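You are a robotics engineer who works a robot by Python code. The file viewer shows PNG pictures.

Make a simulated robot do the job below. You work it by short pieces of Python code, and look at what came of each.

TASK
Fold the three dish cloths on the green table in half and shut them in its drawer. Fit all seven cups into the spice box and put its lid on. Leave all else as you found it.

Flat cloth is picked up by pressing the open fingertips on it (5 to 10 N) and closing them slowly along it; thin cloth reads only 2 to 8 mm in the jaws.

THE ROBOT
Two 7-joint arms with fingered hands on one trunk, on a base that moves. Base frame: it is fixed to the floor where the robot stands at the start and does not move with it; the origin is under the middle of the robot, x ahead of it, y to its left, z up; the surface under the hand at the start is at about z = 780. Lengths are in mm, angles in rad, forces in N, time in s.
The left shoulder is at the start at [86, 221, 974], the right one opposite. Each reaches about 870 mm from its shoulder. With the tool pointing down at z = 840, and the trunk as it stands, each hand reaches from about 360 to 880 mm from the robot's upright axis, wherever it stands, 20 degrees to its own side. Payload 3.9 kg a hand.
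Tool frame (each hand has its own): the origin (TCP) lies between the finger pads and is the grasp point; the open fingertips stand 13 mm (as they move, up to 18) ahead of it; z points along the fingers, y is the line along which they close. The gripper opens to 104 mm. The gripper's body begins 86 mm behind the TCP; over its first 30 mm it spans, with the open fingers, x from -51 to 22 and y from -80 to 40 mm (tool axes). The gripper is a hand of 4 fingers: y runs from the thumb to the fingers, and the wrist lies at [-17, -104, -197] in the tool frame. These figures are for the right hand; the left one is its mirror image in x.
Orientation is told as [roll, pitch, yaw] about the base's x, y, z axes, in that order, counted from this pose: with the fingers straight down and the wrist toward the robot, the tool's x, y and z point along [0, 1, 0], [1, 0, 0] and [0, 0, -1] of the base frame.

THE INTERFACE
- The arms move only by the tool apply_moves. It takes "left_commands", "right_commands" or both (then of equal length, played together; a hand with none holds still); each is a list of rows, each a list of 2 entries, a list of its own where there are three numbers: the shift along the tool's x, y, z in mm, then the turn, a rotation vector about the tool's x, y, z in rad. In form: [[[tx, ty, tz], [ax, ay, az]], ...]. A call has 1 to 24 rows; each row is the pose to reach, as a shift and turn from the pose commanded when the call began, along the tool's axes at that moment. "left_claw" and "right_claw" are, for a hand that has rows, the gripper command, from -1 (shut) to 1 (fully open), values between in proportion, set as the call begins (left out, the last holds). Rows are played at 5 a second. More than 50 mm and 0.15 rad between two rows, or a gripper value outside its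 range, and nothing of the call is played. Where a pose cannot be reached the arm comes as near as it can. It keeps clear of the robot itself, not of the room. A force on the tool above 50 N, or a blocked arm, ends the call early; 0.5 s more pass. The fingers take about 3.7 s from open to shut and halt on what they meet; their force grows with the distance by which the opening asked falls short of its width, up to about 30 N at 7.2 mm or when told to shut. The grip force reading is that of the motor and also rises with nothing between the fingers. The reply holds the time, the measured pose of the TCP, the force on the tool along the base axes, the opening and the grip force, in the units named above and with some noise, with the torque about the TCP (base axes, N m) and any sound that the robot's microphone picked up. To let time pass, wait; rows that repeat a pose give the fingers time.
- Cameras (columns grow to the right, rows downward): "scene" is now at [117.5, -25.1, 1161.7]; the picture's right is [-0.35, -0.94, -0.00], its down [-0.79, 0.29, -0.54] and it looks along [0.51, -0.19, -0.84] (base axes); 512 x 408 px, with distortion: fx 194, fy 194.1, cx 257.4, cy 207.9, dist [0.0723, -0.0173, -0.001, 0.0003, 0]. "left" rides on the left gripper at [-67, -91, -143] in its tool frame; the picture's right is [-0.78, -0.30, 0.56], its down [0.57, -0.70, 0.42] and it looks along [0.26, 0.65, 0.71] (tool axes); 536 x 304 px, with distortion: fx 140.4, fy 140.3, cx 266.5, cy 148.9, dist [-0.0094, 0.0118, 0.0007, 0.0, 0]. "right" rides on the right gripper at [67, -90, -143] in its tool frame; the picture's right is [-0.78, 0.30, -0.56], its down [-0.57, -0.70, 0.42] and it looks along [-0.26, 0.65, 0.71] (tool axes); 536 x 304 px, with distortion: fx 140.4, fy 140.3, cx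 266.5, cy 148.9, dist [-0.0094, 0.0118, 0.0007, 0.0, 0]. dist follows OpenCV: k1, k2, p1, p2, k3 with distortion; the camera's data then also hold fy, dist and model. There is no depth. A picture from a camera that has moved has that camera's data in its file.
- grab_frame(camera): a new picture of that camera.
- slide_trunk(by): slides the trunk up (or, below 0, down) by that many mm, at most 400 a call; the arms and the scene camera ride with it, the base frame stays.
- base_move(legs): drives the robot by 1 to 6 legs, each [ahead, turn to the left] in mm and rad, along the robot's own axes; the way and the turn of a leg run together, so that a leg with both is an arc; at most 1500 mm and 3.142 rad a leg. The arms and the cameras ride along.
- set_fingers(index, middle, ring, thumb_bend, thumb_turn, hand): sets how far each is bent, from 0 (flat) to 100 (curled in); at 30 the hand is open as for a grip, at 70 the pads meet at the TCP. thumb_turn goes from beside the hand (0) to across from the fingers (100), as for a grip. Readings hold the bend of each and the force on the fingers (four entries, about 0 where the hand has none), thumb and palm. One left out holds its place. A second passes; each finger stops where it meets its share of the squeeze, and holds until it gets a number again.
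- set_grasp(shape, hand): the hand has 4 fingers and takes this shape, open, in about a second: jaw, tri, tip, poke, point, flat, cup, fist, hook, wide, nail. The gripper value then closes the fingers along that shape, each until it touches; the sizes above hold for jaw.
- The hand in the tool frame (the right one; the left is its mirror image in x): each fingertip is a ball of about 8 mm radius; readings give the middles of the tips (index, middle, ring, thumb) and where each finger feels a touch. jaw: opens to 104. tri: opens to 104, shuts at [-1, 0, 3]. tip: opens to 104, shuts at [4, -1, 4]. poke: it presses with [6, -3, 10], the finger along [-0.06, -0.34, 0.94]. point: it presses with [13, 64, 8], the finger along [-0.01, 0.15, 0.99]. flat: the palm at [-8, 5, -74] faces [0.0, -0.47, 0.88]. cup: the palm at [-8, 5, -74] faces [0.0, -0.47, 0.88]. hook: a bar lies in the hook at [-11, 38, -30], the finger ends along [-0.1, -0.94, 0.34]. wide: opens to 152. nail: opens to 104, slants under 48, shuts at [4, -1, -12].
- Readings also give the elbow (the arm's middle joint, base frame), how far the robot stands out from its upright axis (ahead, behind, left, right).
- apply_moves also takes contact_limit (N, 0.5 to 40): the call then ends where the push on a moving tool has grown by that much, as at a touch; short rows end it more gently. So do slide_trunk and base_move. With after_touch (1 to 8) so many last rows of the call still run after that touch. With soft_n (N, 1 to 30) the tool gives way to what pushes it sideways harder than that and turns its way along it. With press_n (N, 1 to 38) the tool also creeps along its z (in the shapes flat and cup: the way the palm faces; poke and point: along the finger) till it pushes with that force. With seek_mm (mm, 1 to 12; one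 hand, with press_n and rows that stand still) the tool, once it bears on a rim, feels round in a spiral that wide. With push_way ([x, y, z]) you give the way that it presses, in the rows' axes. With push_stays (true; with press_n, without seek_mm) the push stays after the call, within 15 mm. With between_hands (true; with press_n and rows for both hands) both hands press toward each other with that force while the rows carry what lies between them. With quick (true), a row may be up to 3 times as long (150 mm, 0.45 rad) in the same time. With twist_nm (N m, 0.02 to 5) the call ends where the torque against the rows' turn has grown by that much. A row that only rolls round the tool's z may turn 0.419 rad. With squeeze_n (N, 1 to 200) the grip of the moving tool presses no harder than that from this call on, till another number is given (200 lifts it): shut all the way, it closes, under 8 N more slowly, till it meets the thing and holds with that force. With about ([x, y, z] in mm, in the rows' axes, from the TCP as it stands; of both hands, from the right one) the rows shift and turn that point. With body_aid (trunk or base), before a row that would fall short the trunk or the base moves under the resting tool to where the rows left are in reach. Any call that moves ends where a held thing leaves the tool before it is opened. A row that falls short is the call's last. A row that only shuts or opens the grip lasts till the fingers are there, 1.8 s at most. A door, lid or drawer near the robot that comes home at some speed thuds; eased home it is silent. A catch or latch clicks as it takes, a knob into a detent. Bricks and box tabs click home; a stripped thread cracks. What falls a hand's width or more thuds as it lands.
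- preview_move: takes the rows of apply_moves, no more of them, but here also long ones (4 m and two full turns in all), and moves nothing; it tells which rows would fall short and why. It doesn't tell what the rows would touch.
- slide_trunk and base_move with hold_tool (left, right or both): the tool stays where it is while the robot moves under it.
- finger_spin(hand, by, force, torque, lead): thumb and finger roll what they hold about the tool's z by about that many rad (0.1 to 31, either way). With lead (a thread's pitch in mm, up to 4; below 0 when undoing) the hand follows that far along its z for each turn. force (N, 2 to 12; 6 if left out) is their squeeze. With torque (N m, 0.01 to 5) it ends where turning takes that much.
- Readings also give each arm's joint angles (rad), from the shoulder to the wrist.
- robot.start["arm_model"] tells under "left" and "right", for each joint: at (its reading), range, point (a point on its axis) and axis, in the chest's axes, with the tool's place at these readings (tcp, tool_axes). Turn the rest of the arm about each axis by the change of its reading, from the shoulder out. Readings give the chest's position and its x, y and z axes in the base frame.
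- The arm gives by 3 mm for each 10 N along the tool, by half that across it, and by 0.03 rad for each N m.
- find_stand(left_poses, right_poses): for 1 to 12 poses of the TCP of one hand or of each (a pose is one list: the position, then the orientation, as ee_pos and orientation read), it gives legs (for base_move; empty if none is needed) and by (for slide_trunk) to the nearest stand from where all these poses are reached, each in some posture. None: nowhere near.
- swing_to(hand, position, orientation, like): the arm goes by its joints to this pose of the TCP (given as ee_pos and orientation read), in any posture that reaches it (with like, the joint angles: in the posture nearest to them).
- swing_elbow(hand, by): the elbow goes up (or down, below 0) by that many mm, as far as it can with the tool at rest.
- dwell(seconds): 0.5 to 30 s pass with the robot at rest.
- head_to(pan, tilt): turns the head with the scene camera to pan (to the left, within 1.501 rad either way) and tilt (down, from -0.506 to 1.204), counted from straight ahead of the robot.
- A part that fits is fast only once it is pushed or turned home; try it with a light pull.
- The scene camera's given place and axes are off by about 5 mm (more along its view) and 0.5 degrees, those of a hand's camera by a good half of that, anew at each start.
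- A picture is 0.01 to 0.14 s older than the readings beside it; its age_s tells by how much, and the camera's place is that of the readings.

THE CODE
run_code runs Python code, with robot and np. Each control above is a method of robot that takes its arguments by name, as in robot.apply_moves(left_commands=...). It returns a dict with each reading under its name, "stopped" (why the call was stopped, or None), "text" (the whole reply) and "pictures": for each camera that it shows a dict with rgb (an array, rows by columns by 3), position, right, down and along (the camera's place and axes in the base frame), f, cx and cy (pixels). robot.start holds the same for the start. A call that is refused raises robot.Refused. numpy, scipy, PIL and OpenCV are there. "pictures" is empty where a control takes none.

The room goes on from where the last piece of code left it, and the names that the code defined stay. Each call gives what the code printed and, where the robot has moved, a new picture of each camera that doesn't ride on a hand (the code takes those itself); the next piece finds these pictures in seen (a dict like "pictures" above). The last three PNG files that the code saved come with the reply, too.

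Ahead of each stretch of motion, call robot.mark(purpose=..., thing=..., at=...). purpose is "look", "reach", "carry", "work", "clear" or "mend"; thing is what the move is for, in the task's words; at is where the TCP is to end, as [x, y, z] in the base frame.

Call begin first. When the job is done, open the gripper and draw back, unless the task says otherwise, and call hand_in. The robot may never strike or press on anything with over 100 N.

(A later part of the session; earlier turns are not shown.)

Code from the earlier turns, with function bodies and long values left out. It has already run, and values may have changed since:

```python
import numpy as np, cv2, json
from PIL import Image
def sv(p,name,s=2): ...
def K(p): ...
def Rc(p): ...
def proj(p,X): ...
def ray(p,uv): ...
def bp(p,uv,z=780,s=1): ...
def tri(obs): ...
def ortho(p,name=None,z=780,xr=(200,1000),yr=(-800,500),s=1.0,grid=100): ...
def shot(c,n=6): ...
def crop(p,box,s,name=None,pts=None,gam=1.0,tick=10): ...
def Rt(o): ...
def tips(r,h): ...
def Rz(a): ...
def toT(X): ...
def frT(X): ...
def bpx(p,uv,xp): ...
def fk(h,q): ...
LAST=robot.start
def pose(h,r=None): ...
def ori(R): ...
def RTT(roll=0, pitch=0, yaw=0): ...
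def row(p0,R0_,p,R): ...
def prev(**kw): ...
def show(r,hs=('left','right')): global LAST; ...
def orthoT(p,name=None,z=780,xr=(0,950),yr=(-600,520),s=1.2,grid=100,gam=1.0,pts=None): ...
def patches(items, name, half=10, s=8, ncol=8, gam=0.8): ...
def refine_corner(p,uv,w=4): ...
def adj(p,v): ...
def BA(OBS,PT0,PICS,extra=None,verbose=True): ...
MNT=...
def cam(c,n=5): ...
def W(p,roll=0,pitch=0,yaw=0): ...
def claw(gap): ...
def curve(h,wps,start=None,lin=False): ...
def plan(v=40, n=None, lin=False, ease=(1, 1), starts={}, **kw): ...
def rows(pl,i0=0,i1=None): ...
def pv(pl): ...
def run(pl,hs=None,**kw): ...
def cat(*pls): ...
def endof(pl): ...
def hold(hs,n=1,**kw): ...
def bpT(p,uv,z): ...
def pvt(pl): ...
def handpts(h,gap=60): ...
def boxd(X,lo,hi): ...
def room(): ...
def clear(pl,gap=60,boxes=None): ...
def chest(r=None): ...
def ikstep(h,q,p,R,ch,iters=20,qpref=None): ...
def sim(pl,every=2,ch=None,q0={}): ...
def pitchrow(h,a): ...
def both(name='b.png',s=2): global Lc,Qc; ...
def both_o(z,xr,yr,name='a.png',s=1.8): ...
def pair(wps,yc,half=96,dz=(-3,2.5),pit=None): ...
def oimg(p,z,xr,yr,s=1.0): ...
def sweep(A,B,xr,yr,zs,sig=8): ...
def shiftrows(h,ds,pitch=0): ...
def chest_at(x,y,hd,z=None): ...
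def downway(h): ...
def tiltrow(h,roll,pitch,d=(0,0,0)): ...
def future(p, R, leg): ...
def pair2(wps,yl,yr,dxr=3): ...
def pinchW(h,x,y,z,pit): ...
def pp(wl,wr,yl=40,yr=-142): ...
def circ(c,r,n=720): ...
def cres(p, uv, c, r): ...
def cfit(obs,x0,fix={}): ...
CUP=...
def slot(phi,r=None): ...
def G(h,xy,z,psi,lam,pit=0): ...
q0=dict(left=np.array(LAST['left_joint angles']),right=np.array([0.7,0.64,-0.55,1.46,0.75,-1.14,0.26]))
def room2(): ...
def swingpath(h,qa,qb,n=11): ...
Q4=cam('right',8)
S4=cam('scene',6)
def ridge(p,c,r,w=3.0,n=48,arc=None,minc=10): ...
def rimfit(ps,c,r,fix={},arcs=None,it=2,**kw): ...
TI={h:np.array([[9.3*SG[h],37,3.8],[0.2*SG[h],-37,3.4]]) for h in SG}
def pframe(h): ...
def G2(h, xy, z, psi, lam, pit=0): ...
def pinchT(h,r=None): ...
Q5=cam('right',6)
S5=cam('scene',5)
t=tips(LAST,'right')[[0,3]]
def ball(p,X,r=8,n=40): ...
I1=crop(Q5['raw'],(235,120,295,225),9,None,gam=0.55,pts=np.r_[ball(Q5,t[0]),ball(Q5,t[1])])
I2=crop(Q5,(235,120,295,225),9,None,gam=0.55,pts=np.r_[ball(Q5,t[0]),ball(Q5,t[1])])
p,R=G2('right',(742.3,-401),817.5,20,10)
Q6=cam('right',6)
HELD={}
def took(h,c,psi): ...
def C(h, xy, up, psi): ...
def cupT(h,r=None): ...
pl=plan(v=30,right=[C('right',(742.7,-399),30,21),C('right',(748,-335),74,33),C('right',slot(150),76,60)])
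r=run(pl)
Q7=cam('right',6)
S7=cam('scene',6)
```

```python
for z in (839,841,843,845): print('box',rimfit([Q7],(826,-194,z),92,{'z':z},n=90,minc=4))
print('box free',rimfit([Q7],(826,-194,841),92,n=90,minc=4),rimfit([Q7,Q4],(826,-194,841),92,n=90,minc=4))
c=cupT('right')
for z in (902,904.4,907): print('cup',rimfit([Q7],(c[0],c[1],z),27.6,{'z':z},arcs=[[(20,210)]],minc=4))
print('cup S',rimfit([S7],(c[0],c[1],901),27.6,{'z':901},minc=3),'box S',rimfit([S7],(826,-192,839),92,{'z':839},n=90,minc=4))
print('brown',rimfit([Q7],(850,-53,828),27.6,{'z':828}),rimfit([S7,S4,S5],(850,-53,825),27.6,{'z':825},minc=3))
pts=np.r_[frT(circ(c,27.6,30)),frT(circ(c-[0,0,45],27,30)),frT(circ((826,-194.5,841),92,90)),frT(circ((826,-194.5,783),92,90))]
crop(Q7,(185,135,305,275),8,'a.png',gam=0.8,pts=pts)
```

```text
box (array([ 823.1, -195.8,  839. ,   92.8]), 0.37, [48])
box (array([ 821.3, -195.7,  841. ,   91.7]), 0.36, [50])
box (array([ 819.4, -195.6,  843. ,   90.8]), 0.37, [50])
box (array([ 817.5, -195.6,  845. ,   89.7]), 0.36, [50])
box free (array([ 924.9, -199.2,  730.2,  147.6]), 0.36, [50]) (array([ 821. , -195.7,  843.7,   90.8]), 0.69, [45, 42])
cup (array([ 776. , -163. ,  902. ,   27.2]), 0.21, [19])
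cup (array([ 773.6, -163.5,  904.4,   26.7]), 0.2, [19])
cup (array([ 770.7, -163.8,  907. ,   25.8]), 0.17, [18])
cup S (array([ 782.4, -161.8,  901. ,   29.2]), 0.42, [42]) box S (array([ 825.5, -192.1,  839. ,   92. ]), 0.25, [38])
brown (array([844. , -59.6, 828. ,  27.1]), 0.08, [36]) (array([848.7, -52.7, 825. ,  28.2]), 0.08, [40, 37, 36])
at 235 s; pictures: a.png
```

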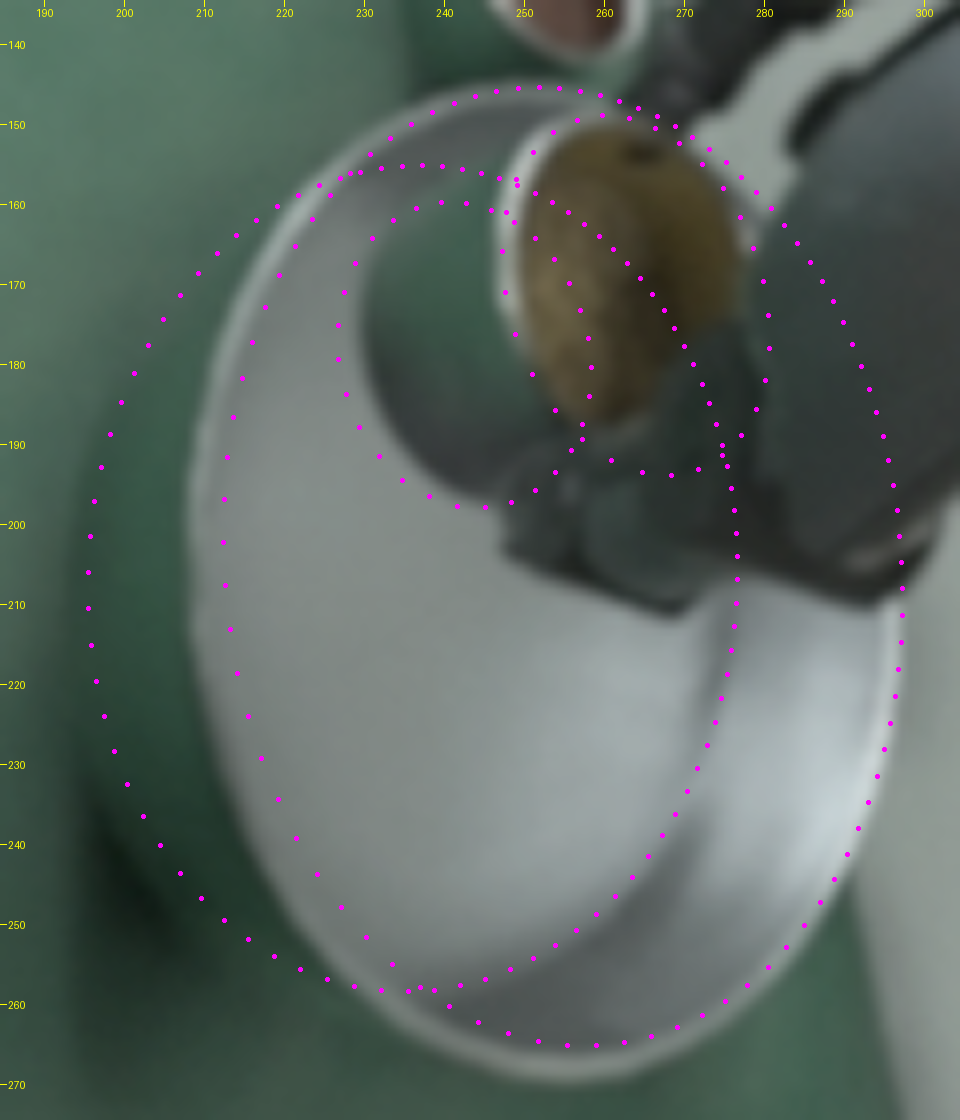

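```python
BOX=np.array([821.5,-195.5])
xy=slot(150,57.5)
pl=plan(v=22,right=[C('right',xy,24,60)]); r=run(pl)
pl=plan(n=7,ease=(0,1),right=[C('right',xy,4,60)]); r=run(pl,contact_limit=2.0)
print(cupT('right'),r['right_fingertips'],r['right_touch'])
Q8=cam('right',6); S8=cam('scene',6)
crop(Q8,(190,90,350,290),5,'a.png',gam=0.7)
crop(S8,(265,145,345,210),12,'b.png',gam=0.7)
print('box',rimfit([Q8],(821,-195,841),92,{'z':841},n=90,minc=4),rimfit([Q8,Q7],(821,-195,841),92,n=90,minc=4))
```

```text
t 236.2 stopped: None | base [128.3, -50.1, -0.236] chest z 1128.0
  right T [ 777.2 -170.3  849.1] o [-0.176, -0.044, 0.918] F [-0.4 -0.3  0.3] gap 50.9 g 10.2 ff [9.7, 0.0, 0.0, 0.0, 9.8, 0.1] elbT [ 390.  -412.5  973. ] q [0.627, 0.756, -0.578, 1.759, 0.962, -1.105, -0.223]
   {"right joints allow a turn about the tool's z of": [2.793, -2.793]}
t 237.9 stopped: None | base [128.3, -50.1, -0.236] chest z 1128.0
  right T [ 778.2 -170.6  829.2] o [-0.164, -0.045, 0.907] F [-0.1 -0.6 -0.2] gap 50.9 g 9.7 ff [9.4, 0.0, 0.1, 0.1, 9.3, 0.1] elbT [ 387.1 -408.9  966. ] q [0.609, 0.74, -0.592, 1.726, 0.949, -1.072, -0.232]
   {"right joints allow a turn about the tool's z of": [2.967, -2.793]}
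[ 772.3 -167.1  832. ] [[10.5, 32.8, 4.3], [-10.9, -2.2, -56.8], [-30.4, -3.6, -63.9], [1.5, -35.7, 3.5]] [[8.7, 26.9, 4.4], None, None, [1.0, -29.5, 3.1]]
box (array([ 822.2, -195.4,  841. ,   92.1]), 0.23, [54]) (array([ 820.5, -195.5,  842. ,   91.2]), 0.31, [53, 48])
at 238 s; pictures: scene, a.png, b.png
```

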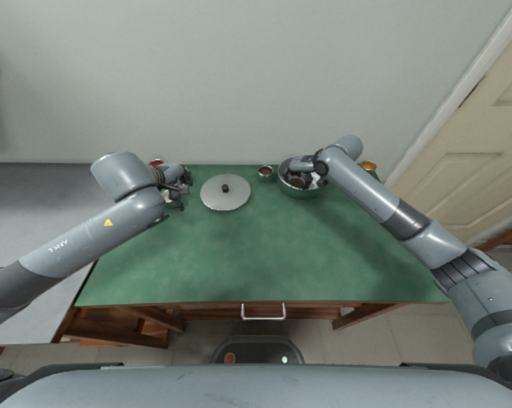

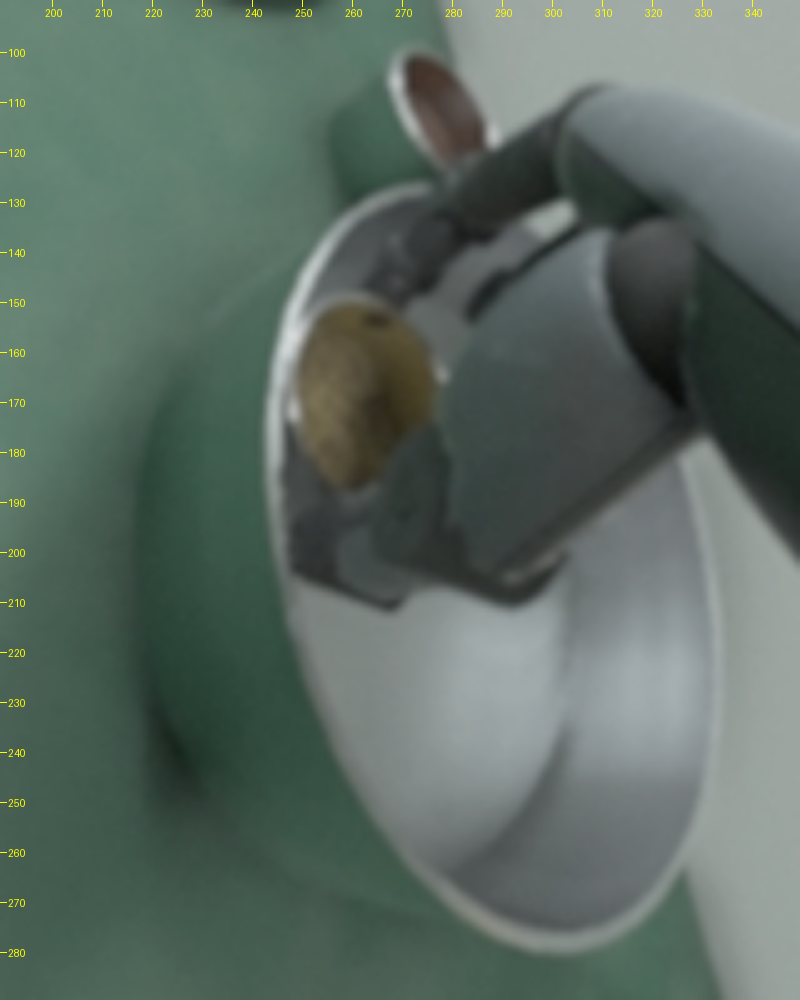

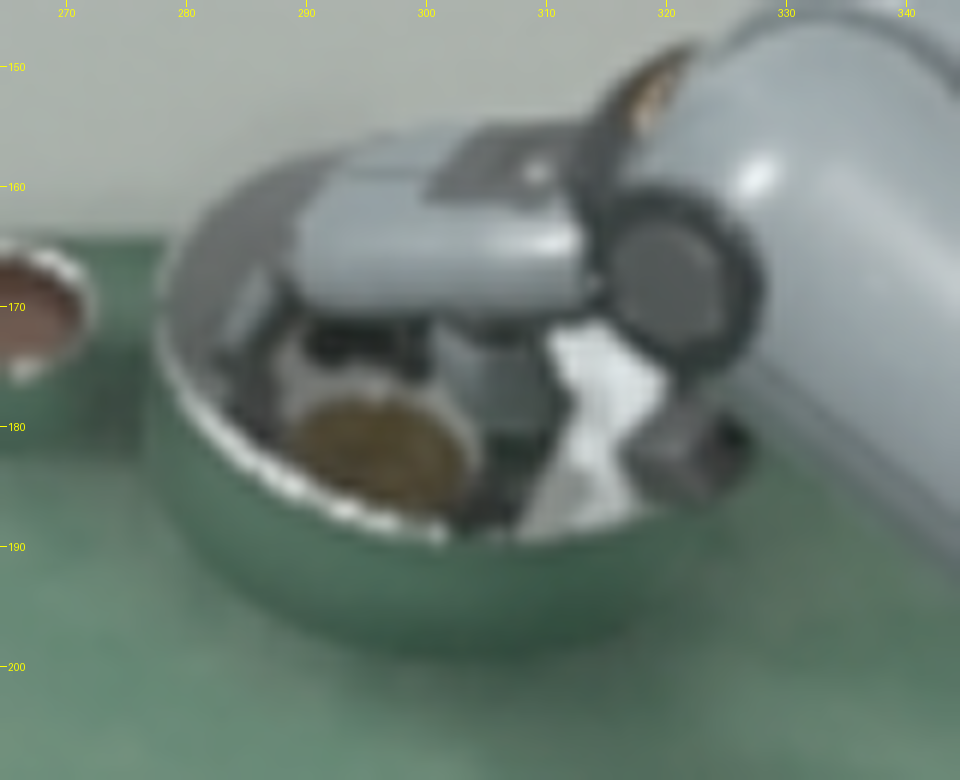

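```python
BOX=np.array([822,-195.5])
pl={'right':[C('right',slot(150,rr),u,60) for rr,u in [(59.5,3.7),(61.5,3.2),(62,2),(62,.7),(62,-.6),(62,-2),(62,-3)]]}
r=run(pl,contact_limit=2.0)
print(cupT('right'),r['right_fingertips'],r['right_touch'])
Q9=cam('right',6); S9=cam('scene',6)
crop(Q9,(190,90,350,290),5,'a.png',gam=0.7)
print('box',rimfit([Q9],(821,-195,841),92,{'z':841},n=90,minc=4))
def shiftbetween(a,b,box):
    x0,y0,x1,y1=box; A=cv2.cvtColor(a['rgb'],cv2.COLOR_RGB2GRAY).astype(np.float32)[y0:y1,x0:x1]; B=cv2.cvtColor(b['rgb'],cv2.COLOR_RGB2GRAY).astype(np.float32)[y0:y1,x0:x1]
    M=np.eye(2,3,dtype=np.float32); cv2.findTransformECC(A,B,M,cv2.MOTION_TRANSLATION,(3,100,1e-6),None,1); return M[:,2].round(2).tolist()
print(shiftbetween(S8,S9,(274,160,284,192)),shiftbetween(S8,S9,(255,160,274,185)))
```

```text
t 239.7 stopped: stopped in row 7 (right hand): the force on the tool changed by as much as was asked; the commanded pose now lies on the row's line, as far along as the tool got | base [128.3, -50.1, -0.236] chest z 1128.0
  right T [ 774.1 -167.5  827.1] o [-0.176, -0.044, 0.909] F [-0.7 -0.5  1.2] gap 50.9 g 9.9 ff [9.2, 0.0, 0.0, 0.1, 9.4, 0.1] elbT [ 384.1 -409.7  964. ] q [0.597, 0.738, -0.6, 1.747, 0.922, -1.068, -0.216]
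   {"right joints allow a turn about the tool's z of": [2.793, -2.793], 'stopped in row 7 (right hand)': "the force on the tool changed by as much as was asked; the commanded pose now lies on the row's line, as far along as the tool got"}
[ 768.2 -164.   829.9] [[11.0, 31.7, 4.5], [-10.9, -2.2, -56.8], [-30.4, -3.6, -63.9], [0.0, -36.4, 3.1]] [[6.9, 27.3, 4.0], None, None, [-0.3, -30.0, 3.5]]
box (array([ 822.5, -195.4,  841. ,   92.3]), 0.24, [52])
[-0.009999999776482582, 0.14000000059604645] [-0.009999999776482582, 0.019999999552965164]
at 240 s; pictures: scene, a.png
```

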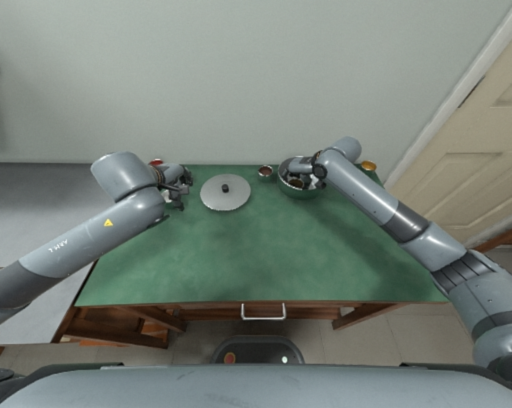

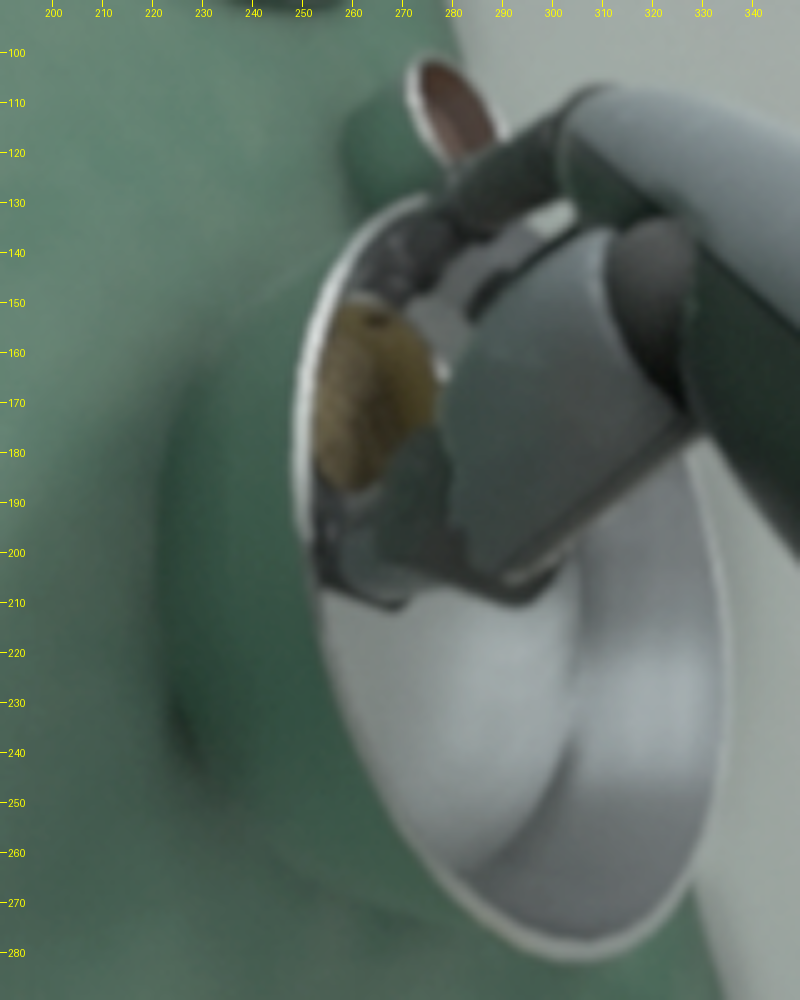

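```python
PLACED={'tan':cupT('right')[:2]-BOX}
robot.mark(purpose='clear',thing='tan spice cup',at=C('right',slot(150,62),45,60)[0].tolist())
p,R=pose('right')
r=run({'right':[(p,R),(p+[0,0,.5],R),(p+[0,0,1],R)]},right_claw=claw(65))
print(r['right_fingertips'])
robot.mark(purpose='reach',thing='dark brown spice cup',at=G2('right',(846,-57),817.5,35,10)[0].tolist())
pl=plan(v=26,right=[C('right',slot(150,61),32,60),G2('right',(800,-120),880,50,10),G2('right',(838,-62),866,35,10)])
print(len(pl['right']),pvt(pl))
r=run(pl)
Q10=cam('right',6); S10=cam('scene',6)
crop(Q10,(170,60,370,290),4.5,'a.png',gam=0.7)
crop(S10,(235,135,345,210),10,'b.png',gam=0.7)
print('brown',rimfit([Q10],(846,-57,828),27.4,{'z':828}))
print('tan S',rimfit([S10],(772,-160,827),27.6,{'z':827},minc=3))
```

```text
t 241.5 stopped: None | base [128.3, -50.1, -0.236] chest z 1128.1
  right T [ 774.4 -167.7  827.4] o [-0.174, -0.044, 0.909] F [ 2.4 -0.4 -0.1] gap 65.5 g 0.1 ff [0.8, 0.0, 0.0, 0.0, 2.5, 0.1] elbT [ 384.1 -409.7  964. ] q [0.597, 0.74, -0.599, 1.747, 0.925, -1.07, -0.218]
   {"right joints allow a turn about the tool's z of": [2.793, -2.793]}
[[10.2, 38.3, 4.1], [-11.2, -4.5, -46.0], [-29.8, -6.5, -54.0], [-0.3, -41.1, 3.5]]
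9 every row is in reach
t 243.6 stopped: None | base [128.3, -50.0, -0.236] chest z 1128.1
  right T [841.  -68.7 874.2] o [-0.167, -0.037, 0.485] F [-0.5 -0.2  0.5] gap 66.1 g 0.0 ff [0.0, 0.1, 0.0, 0.0, 0.0, 0.0] elbT [ 459.2 -307.3  985.9] q [0.904, 0.426, -0.75, 1.433, 0.532, -1.211, 0.36]
   {"right joints allow a turn about the tool's z of": [1.745, -1.222]}
brown (array([847.9, -56.2, 828. ,  27.3]), 0.1, [46])
tan S (array([ 776.9, -163.6,  827. ,   27.6]), 0.61, [25])
at 244 s; pictures: scene, a.png, b.png
```

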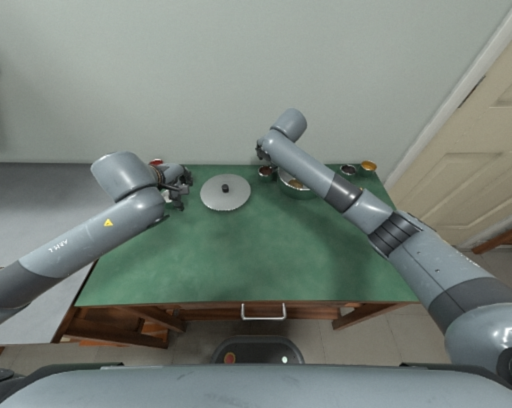

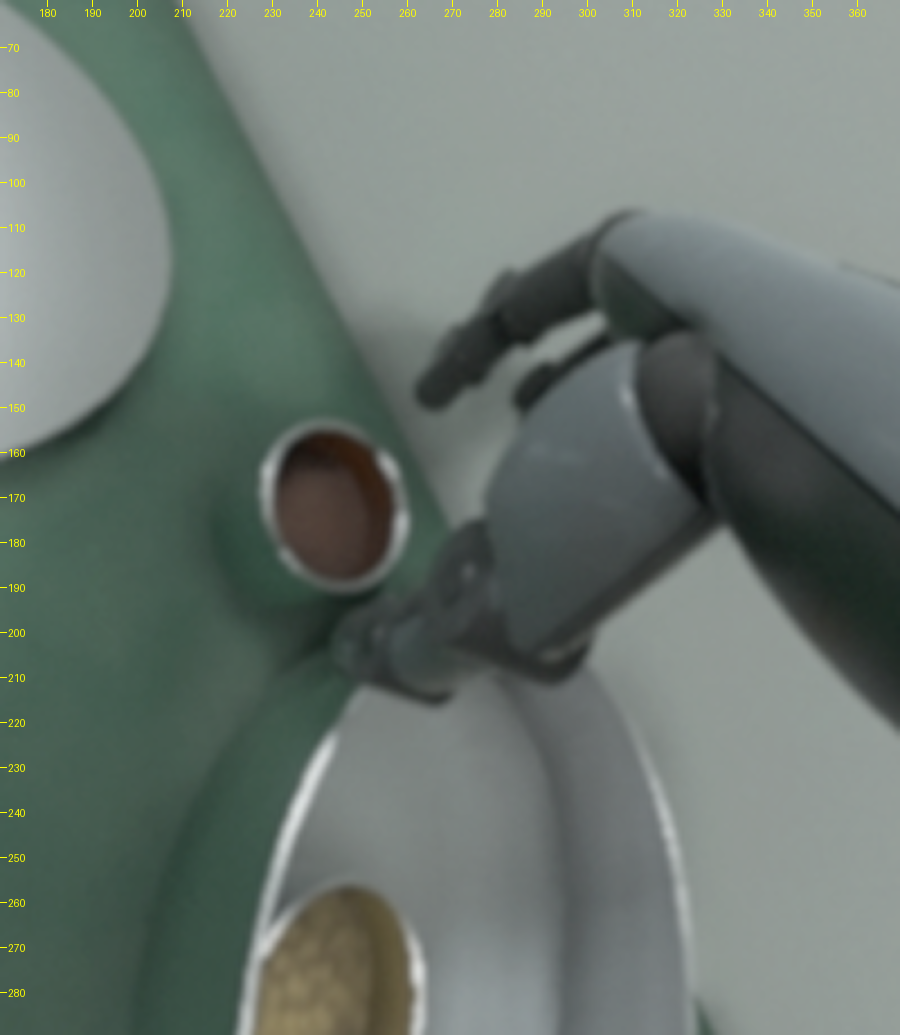

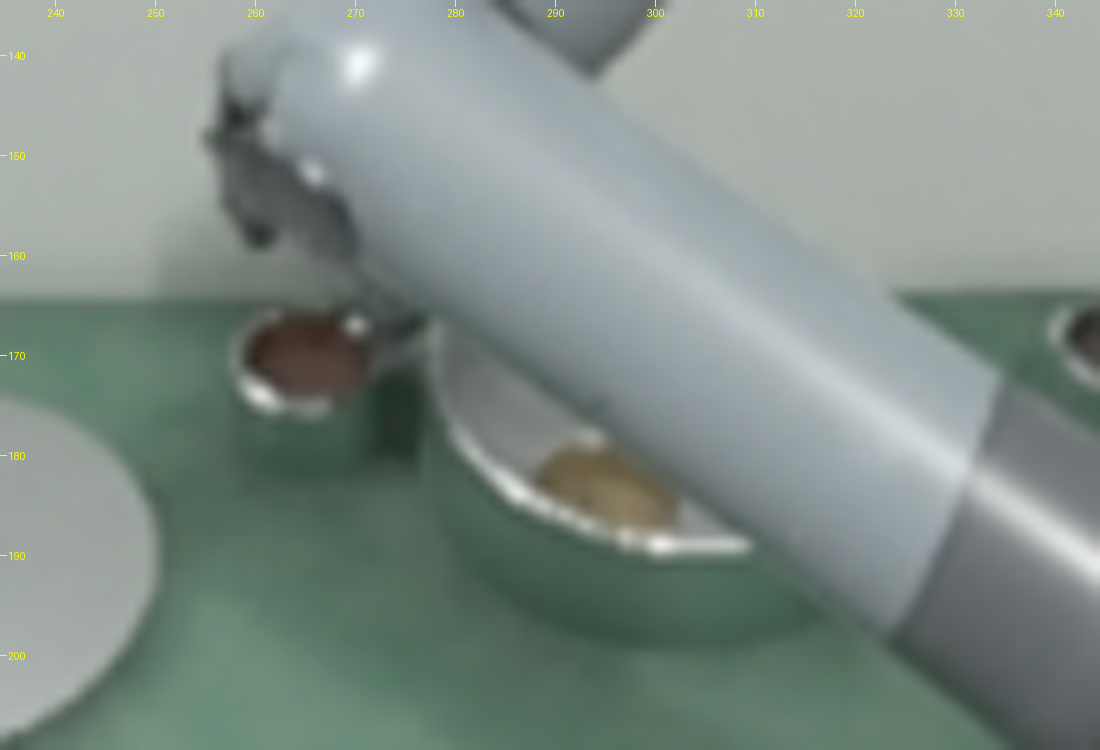

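```python
print('box shift px',shiftbetween(S7,S10,(274,172,287,192)),'box',rimfit([Q10],(822,-195,841),92,{'z':841},n=90,minc=4))
TI['right']=np.array([[9.6+3.3,34,4.0],[-0.4+3.3,-36.5,3.4]])
c=(847.9,-56.2)
pl=plan(v=18,right=[G2('right',c,846,24,-5),G2('right',c,818.5,22,-8)])
print(len(pl['right']),pvt(pl))
robot.mark(purpose='reach',thing='dark brown spice cup',at=pl['right'][-1][0].tolist())
r=run(pl,right_claw=claw(73))
Q11=cam('right',6)
m=toT(pose('right')[0]+pose('right')[1]@pframe('right')[0]); print('pinch',m)
print(rimfit([Q10,Q11],(c[0],c[1],828),27.4),rimfit([Q11],(c[0],c[1],828),27.4,{'z':828}))
crop(Q11,(200,100,340,250),6,'a.png',gam=0.7)
```

```text
box shift px [0.2199999988079071, 0.30000001192092896] box (array([ 823.4, -194.5,  841. ,   91.7]), 0.11, [27])
10 every row is in reach
t 245.8 stopped: None | base [128.3, -50.1, -0.236] chest z 1128.1
  right T [851.3 -63.5 824.3] o [0.135, 0.007, 0.242] F [-0.4  0.1 -0.1] gap 72.4 g 0.0 ff [0.0, 0.0, 0.0, 0.0, 0.0, 0.0] elbT [ 452.5 -287.5  968. ] q [0.855, 0.333, -0.653, 1.257, 0.581, -1.121, 0.539]
   {"right joints allow a turn about the tool's z of": [1.396, -1.047]}
pinch [848.1 -55.7 821.7]
(array([863. , -58.4, 809.1,  30.5]), 0.2, [46, 17]) (array([850.5, -56.7, 828. ,  27.6]), 0.05, [17])
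at 246 s; pictures: scene, a.png
```

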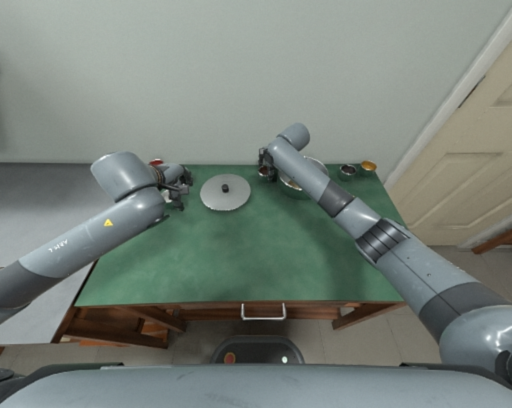

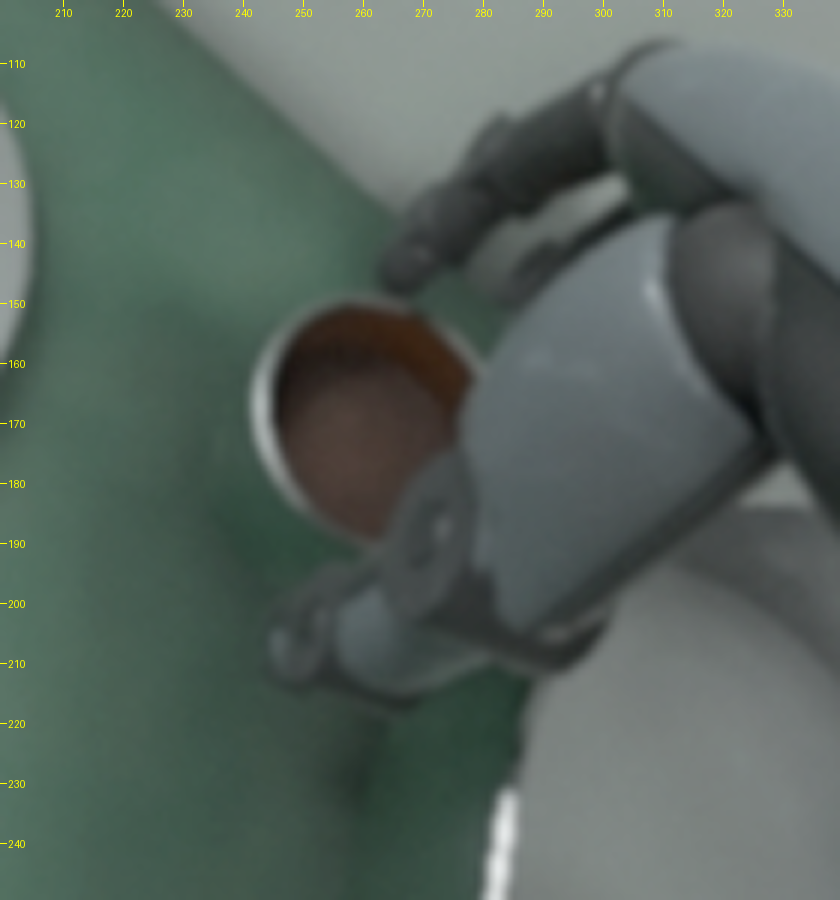

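```python
def grip(h,c,z,psi,lam,n=5):
    p,R=G2(h,c,z,psi,lam)
    r=run({h:[(p,R)]*n},**{h+'_claw':claw(40)},squeeze_n=10)
    print(r[h+'_fingertips'],r[h+'_touch'])
    return r
r=grip('right',(849.5,-56.5),818.5,22,-8)
assert r['right_grip_force']>7 and r['right_finger_gap']>47
Q12=cam('right',4); x,e,n=rimfit([Q12],(850,-56.5,828),27.4,{'z':828}); print(x,e,n)
took('right',(x[0],x[1],828),22)
BOX=np.array([824,-195.])
pl=plan(v=24,right=[C('right',(850,-56),40,21),C('right',(843,-82),74,14),C('right',slot(88,58),76,-2)])
print(len(pl['right']),pvt(pl))
robot.mark(purpose='carry',thing='dark brown spice cup',at=C('right',slot(90,62),2,-2)[0].tolist())
r=run(pl); print(cupT('right'),r['right_touch'])
Q13=cam('right',6); S13=cam('scene',4)
crop(Q13,(170,90,400,300),4.5,'a.png',gam=0.7)
c=cupT('right')
print('cup',rimfit([Q13],c,27.4,{'z':c[2]},minc=4),'box',rimfit([Q13],(824,-195,841),92,{'z':841},n=90,minc=4),'tan',rimfit([Q13],(770,-164,829.7),27.4,{'z':829.7},minc=4))
orthoT(Q13,'b.png',829.7,(710,940),(-300,-70),4,25,gam=0.8)
```

```text
t 247.3 stopped: None | base [128.3, -50.0, -0.236] chest z 1128.1
  right T [852.3 -64.5 823.1] o [0.143, 0.012, 0.242] F [-1.2  0.6  0.5] gap 51.1 g 9.4 ff [9.6, 0.1, 0.0, 0.1, 9.7, 0.0] elbT [ 452.5 -287.3  969.1] q [0.859, 0.332, -0.648, 1.246, 0.595, -1.119, 0.531]
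   {"right joints allow a turn about the tool's z of": [1.396, -1.047]}
[[10.1, 31.0, 4.2], [-11.5, -4.3, -52.5], [-30.6, -6.6, -60.9], [-0.3, -36.2, 3.0]] [[8.5, 26.3, 4.3], None, None, [-1.1, -29.9, 3.1]]
[849.6 -57.5 828.   27.5] 0.09 [21]
10 every row is in reach
t 249.6 stopped: None | base [128.3, -50.1, -0.236] chest z 1128.1
  right T [ 825.9 -144.8  898.8] o [0.143, 0.01, -0.173] F [-0.1  0.3 -0.3] gap 50.9 g 10.5 ff [9.2, 0.0, 0.0, 0.0, 9.2, 0.1] elbT [ 435.  -331.3  962.1] q [0.766, 0.463, -0.539, 1.58, 0.405, -1.449, 0.923]
   {"right joints allow a turn about the tool's z of": [1.571, -1.92]}
[ 826.3 -137.3  903.7] [[8.0, 26.2, 4.4], None, None, [-1.3, -30.0, 3.2]]
cup (array([ 825.9, -137.5,  903.7,   27.7]), 0.27, [24]) box (array([ 826.9, -196.1,  841. ,   91.7]), 0.26, [58]) tan (array([ 774.7, -163.7,  829.7,   28. ]), 0.55, [34])
at 250 s; pictures: scene, a.png, b.png
```

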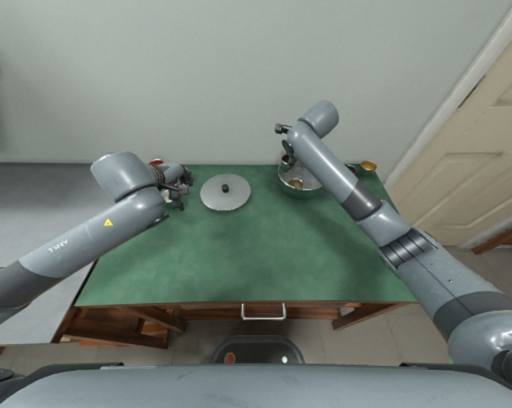

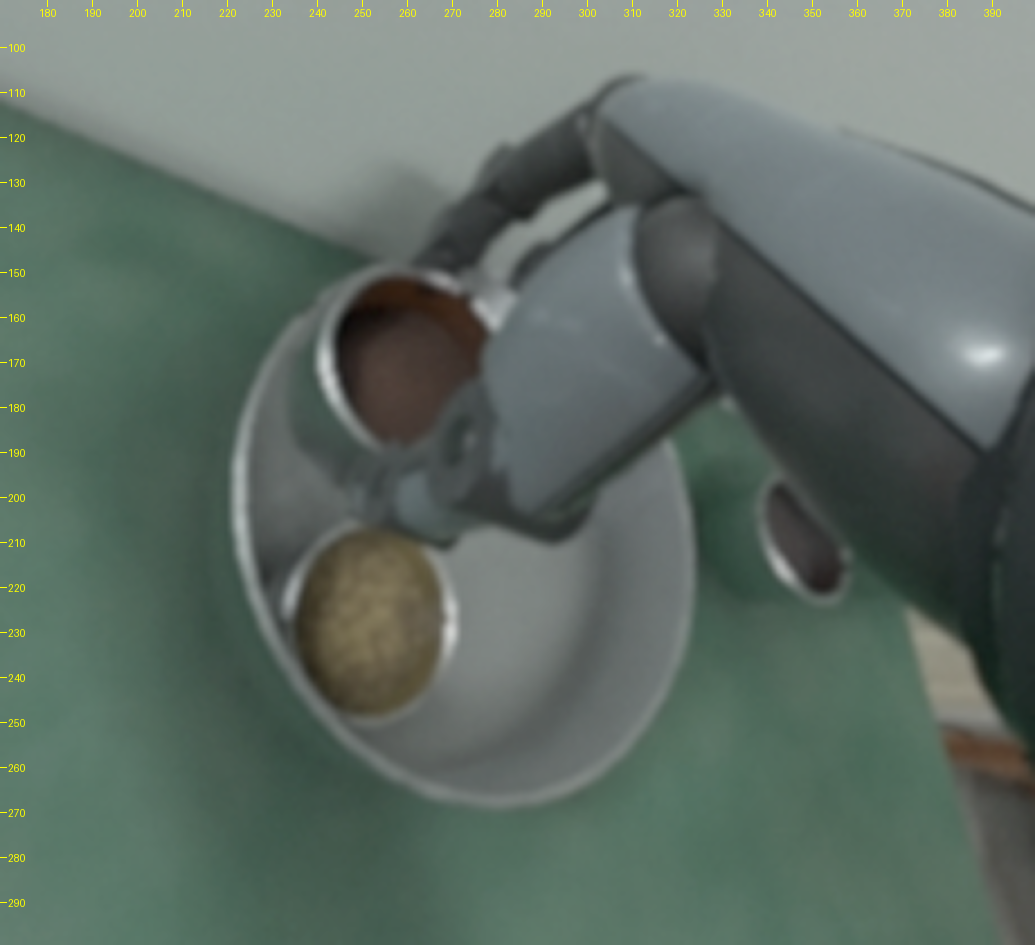

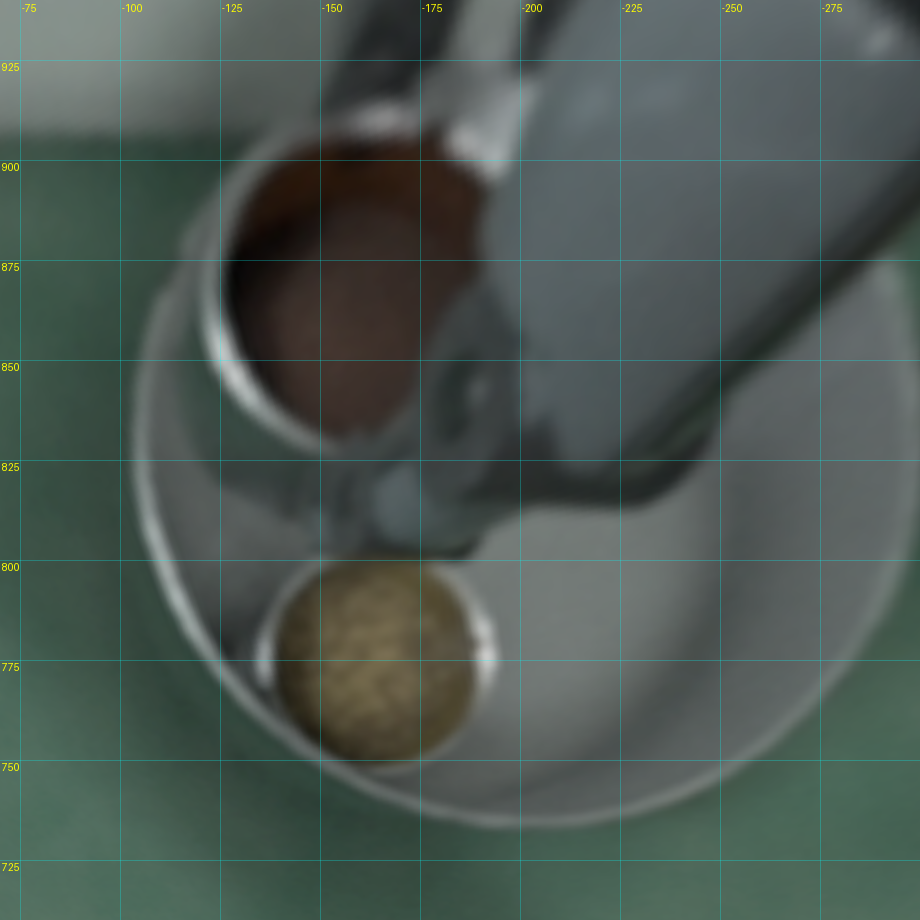

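```python
BOX=np.array([826.9,-196.1])
pl=plan(v=20,ease=(1,0),right=[C('right',slot(88,58.5),48,-4),C('right',slot(88,62),20,-5)]); r=run(pl)
pl={'right':[C('right',slot(88,62.3),u,-5) for u in (16,12,8,5,3,1.5,0,-1.5,-3)]}
r=run(pl,contact_limit=2.0)
print(cupT('right'),r['right_fingertips'],r['right_touch'])
Q14=cam('right',6)
c=cupT('right')
print('cup',rimfit([Q14],c,27.4,{'z':c[2]},minc=4),'box',rimfit([Q14],(827,-196,841),92,{'z':841},n=90,minc=4),'tan',rimfit([Q14],(774,-164,829.7),27.4,{'z':829.7},minc=4))
crop(Q14,(200,100,400,304),5,'a.png',gam=0.7)
orthoT(Q14,'b.png',829.7,(710,940),(-300,-70),4,25,gam=0.8)
```

```text
t 250.8 stopped: None | base [128.3, -50.1, -0.236] chest z 1128.1
  right T [ 828.  -141.2  843.1] o [0.141, 0.012, -0.231] F [-0.4 -0.4 -0.6] gap 50.9 g 9.9 ff [9.2, 0.0, 0.0, 0.1, 9.1, 0.0] elbT [ 422.4 -322.9  943.8] q [0.71, 0.421, -0.592, 1.503, 0.314, -1.356, 0.995]
   {"right joints allow a turn about the tool's z of": [1.396, -1.92]}
t 252.6 stopped: stopped in row 7 (right hand): the force on the tool changed by as much as was asked; the commanded pose now lies on the row's line, as far along as the tool got | base [128.3, -50.0, -0.236] chest z 1128.2
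  right T [ 828.3 -141.6  827.1] o [0.143, 0.014, -0.229] F [-0.9 -0.3  0.9] gap 50.9 g 10.7 ff [9.1, 0.0, 0.1, 0.0, 9.2, 0.0] elbT [ 419.2 -321.6  939.9] q [0.695, 0.414, -0.602, 1.478, 0.3, -1.319, 0.998]
   {"right joints allow a turn about the tool's z of": [1.396, -1.745], 'stopped in row 7 (right hand)': "the force on the tool changed by as much as was asked; the commanded pose now lies on the row's line, as far along as the tool got"}
[ 829.1 -134.2  832. ] [[10.1, 31.0, 4.2], [-11.0, -3.6, -57.6], [-29.9, -4.6, -63.8], [-0.1, -36.0, 2.8]] [[8.1, 26.3, 4.2], None, None, [-0.1, -29.6, 3.2]]
cup (array([ 829.1, -133.8,  832. ,   27.4]), 0.37, [20]) box (array([ 827.5, -196.9,  841. ,   92.1]), 0.18, [50]) tan (array([ 775.5, -164.4,  829.7,   27.9]), 0.35, [25])
at 253 s; pictures: scene, a.png, b.png
```

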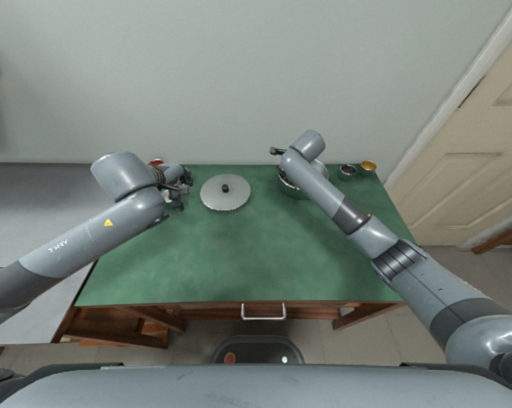

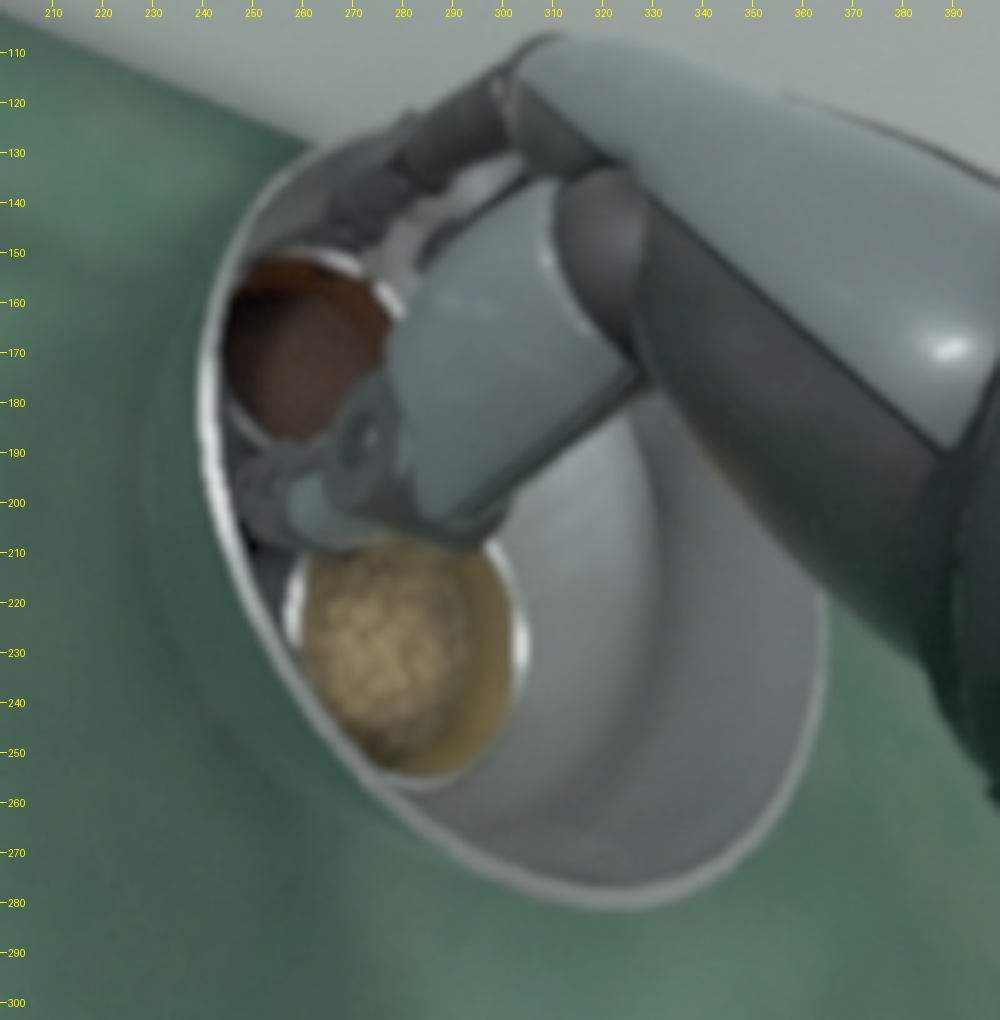

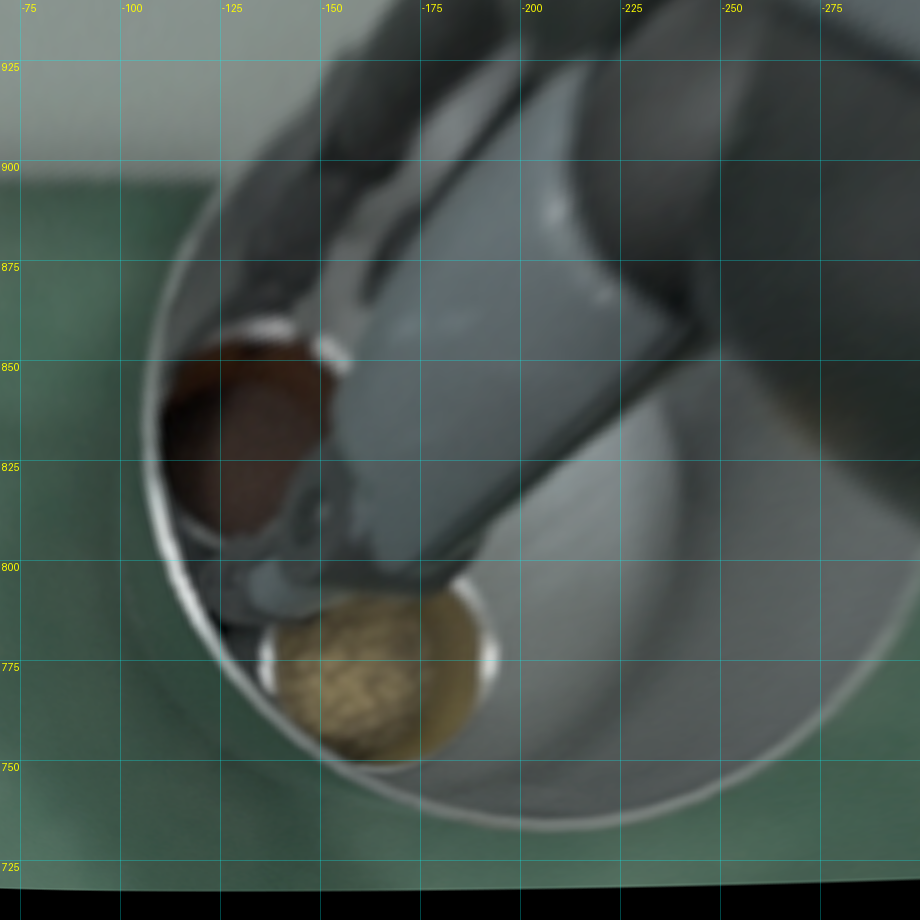

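```python
PLACED['tan']=np.array([-52,32.5]); PLACED['brown']=np.array([1.6,63.])
BOX=np.array([826.,-195])
bx,by,_=toT([*LAST['robot x, y, heading'][:2],0]); print(bx,by)
q0['right']=np.array(LAST['right_joint angles'])
for hd in (-0.011,-0.1,-0.16):
    ch=chest_at(bx,by,hd); print('hd',hd)
    for n,h,xy,ps,lam in [('green pl','left',slot(28.5,62),-66,18),('green pl','left',slot(28.5,62),-66,25),('white pl','left',slot(-151,62),-61,-8),('white pl','left',slot(-151,62),-61,0),('red pk','left',CUP['red'],-60,22),('red pl','left',BOX,-61,22),('orange pk','right',CUP['orange'],40,18),('black pl','right',slot(-31,62),54,18)]:
        o=[]
        for z in (820,895):
            q,e,pts=ikstep(h,q0[h],*G2(h,xy,z,ps,lam),ch,80); o.append((q.round(2).tolist(),round(e)))
        print('  ',n,lam,o[0],o[1][0][3],o[1][1])
```

```text
136.2214020435327 -20.115159091944218
hd -0.011
   green pl 18 ([1.39, -0.1, -1.16, 0.4, 1.19, -0.65, -0.33], 0) 0.72 0
   green pl 25 ([1.3, 0.03, -1.24, 0.69, 0.86, -0.64, -0.04], 0) 0.87 0
   white pl -8 ([1.23, 0.03, -1.01, 0.85, 1.17, -0.92, 0.04], 0) 0.98 0
   white pl 0 ([1.21, 0.06, -1.08, 0.98, 0.98, -0.9, 0.17], 0) 1.09 0
   red pk 22 ([0.87, 0.92, -0.66, 0.96, 1.56, -0.85, -1.12], 0) 1.08 0
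   red pl 22 ([1.22, 0.08, -1.23, 0.96, 0.63, -0.82, 0.29], 0) 1.09 0
   orange pk 18 ([0.79, 0.89, -0.55, 1.05, 1.17, -0.85, -0.6], 0) 1.14 0
   black pl 18 ([0.85, 0.71, -0.74, 1.3, 0.97, -0.87, -0.33], 0) 1.38 0
hd -0.1
   green pl 18 ([1.24, 0.19, -1.13, 0.82, 0.94, -0.73, -0.08], 0) 0.96 0
   green pl 25 ([1.2, 0.22, -1.2, 0.92, 0.73, -0.71, 0.08], 0) 1.06 0
   white pl -8 ([1.14, 0.19, -0.98, 1.06, 1.09, -0.95, 0.15], 0) 1.16 0
   white pl 0 ([1.12, 0.21, -1.05, 1.15, 0.92, -0.94, 0.25], 0) 1.24 0
   red pk 22 ([0.71, 1.06, -0.57, 1.09, 1.57, -0.84, -1.08], 0) 1.18 0
   red pl 22 ([1.15, 0.23, -1.19, 1.12, 0.57, -0.88, 0.34], 0) 1.23 0
   orange pk 18 ([0.93, 0.75, -0.63, 0.9, 1.19, -0.84, -0.66], 0) 1.01 0
   black pl 18 ([0.96, 0.58, -0.81, 1.18, 1.0, -0.85, -0.38], 0) 1.26 0
hd -0.16
   green pl 18 ([1.17, 0.31, -1.1, 0.97, 0.87, -0.77, -0.01], 0) 1.08 0
   green pl 25 ([1.14, 0.33, -1.16, 1.04, 0.67, -0.75, 0.12], 0) 1.16 0
   white pl -8 ([1.08, 0.29, -0.96, 1.17, 1.05, -0.97, 0.2], 0) 1.26 0
   white pl 0 ([1.07, 0.31, -1.03, 1.25, 0.88, -0.96, 0.29], 0) 1.33 0
   red pk 22 ([0.6, 1.14, -0.5, 1.15, 1.59, -0.82, -1.06], 0) 1.24 0
   red pl 22 ([1.1, 0.32, -1.16, 1.21, 0.53, -0.91, 0.37], 0) 1.32 0
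   orange pk 18 ([1.03, 0.64, -0.67, 0.76, 1.21, -0.83, -0.73], 0) 0.9 0
   black pl 18 ([1.03, 0.49, -0.85, 1.08, 1.03, -0.84, -0.42], 0) 1.17 0
at 253 s; pictures: none, as the robot has not moved
```

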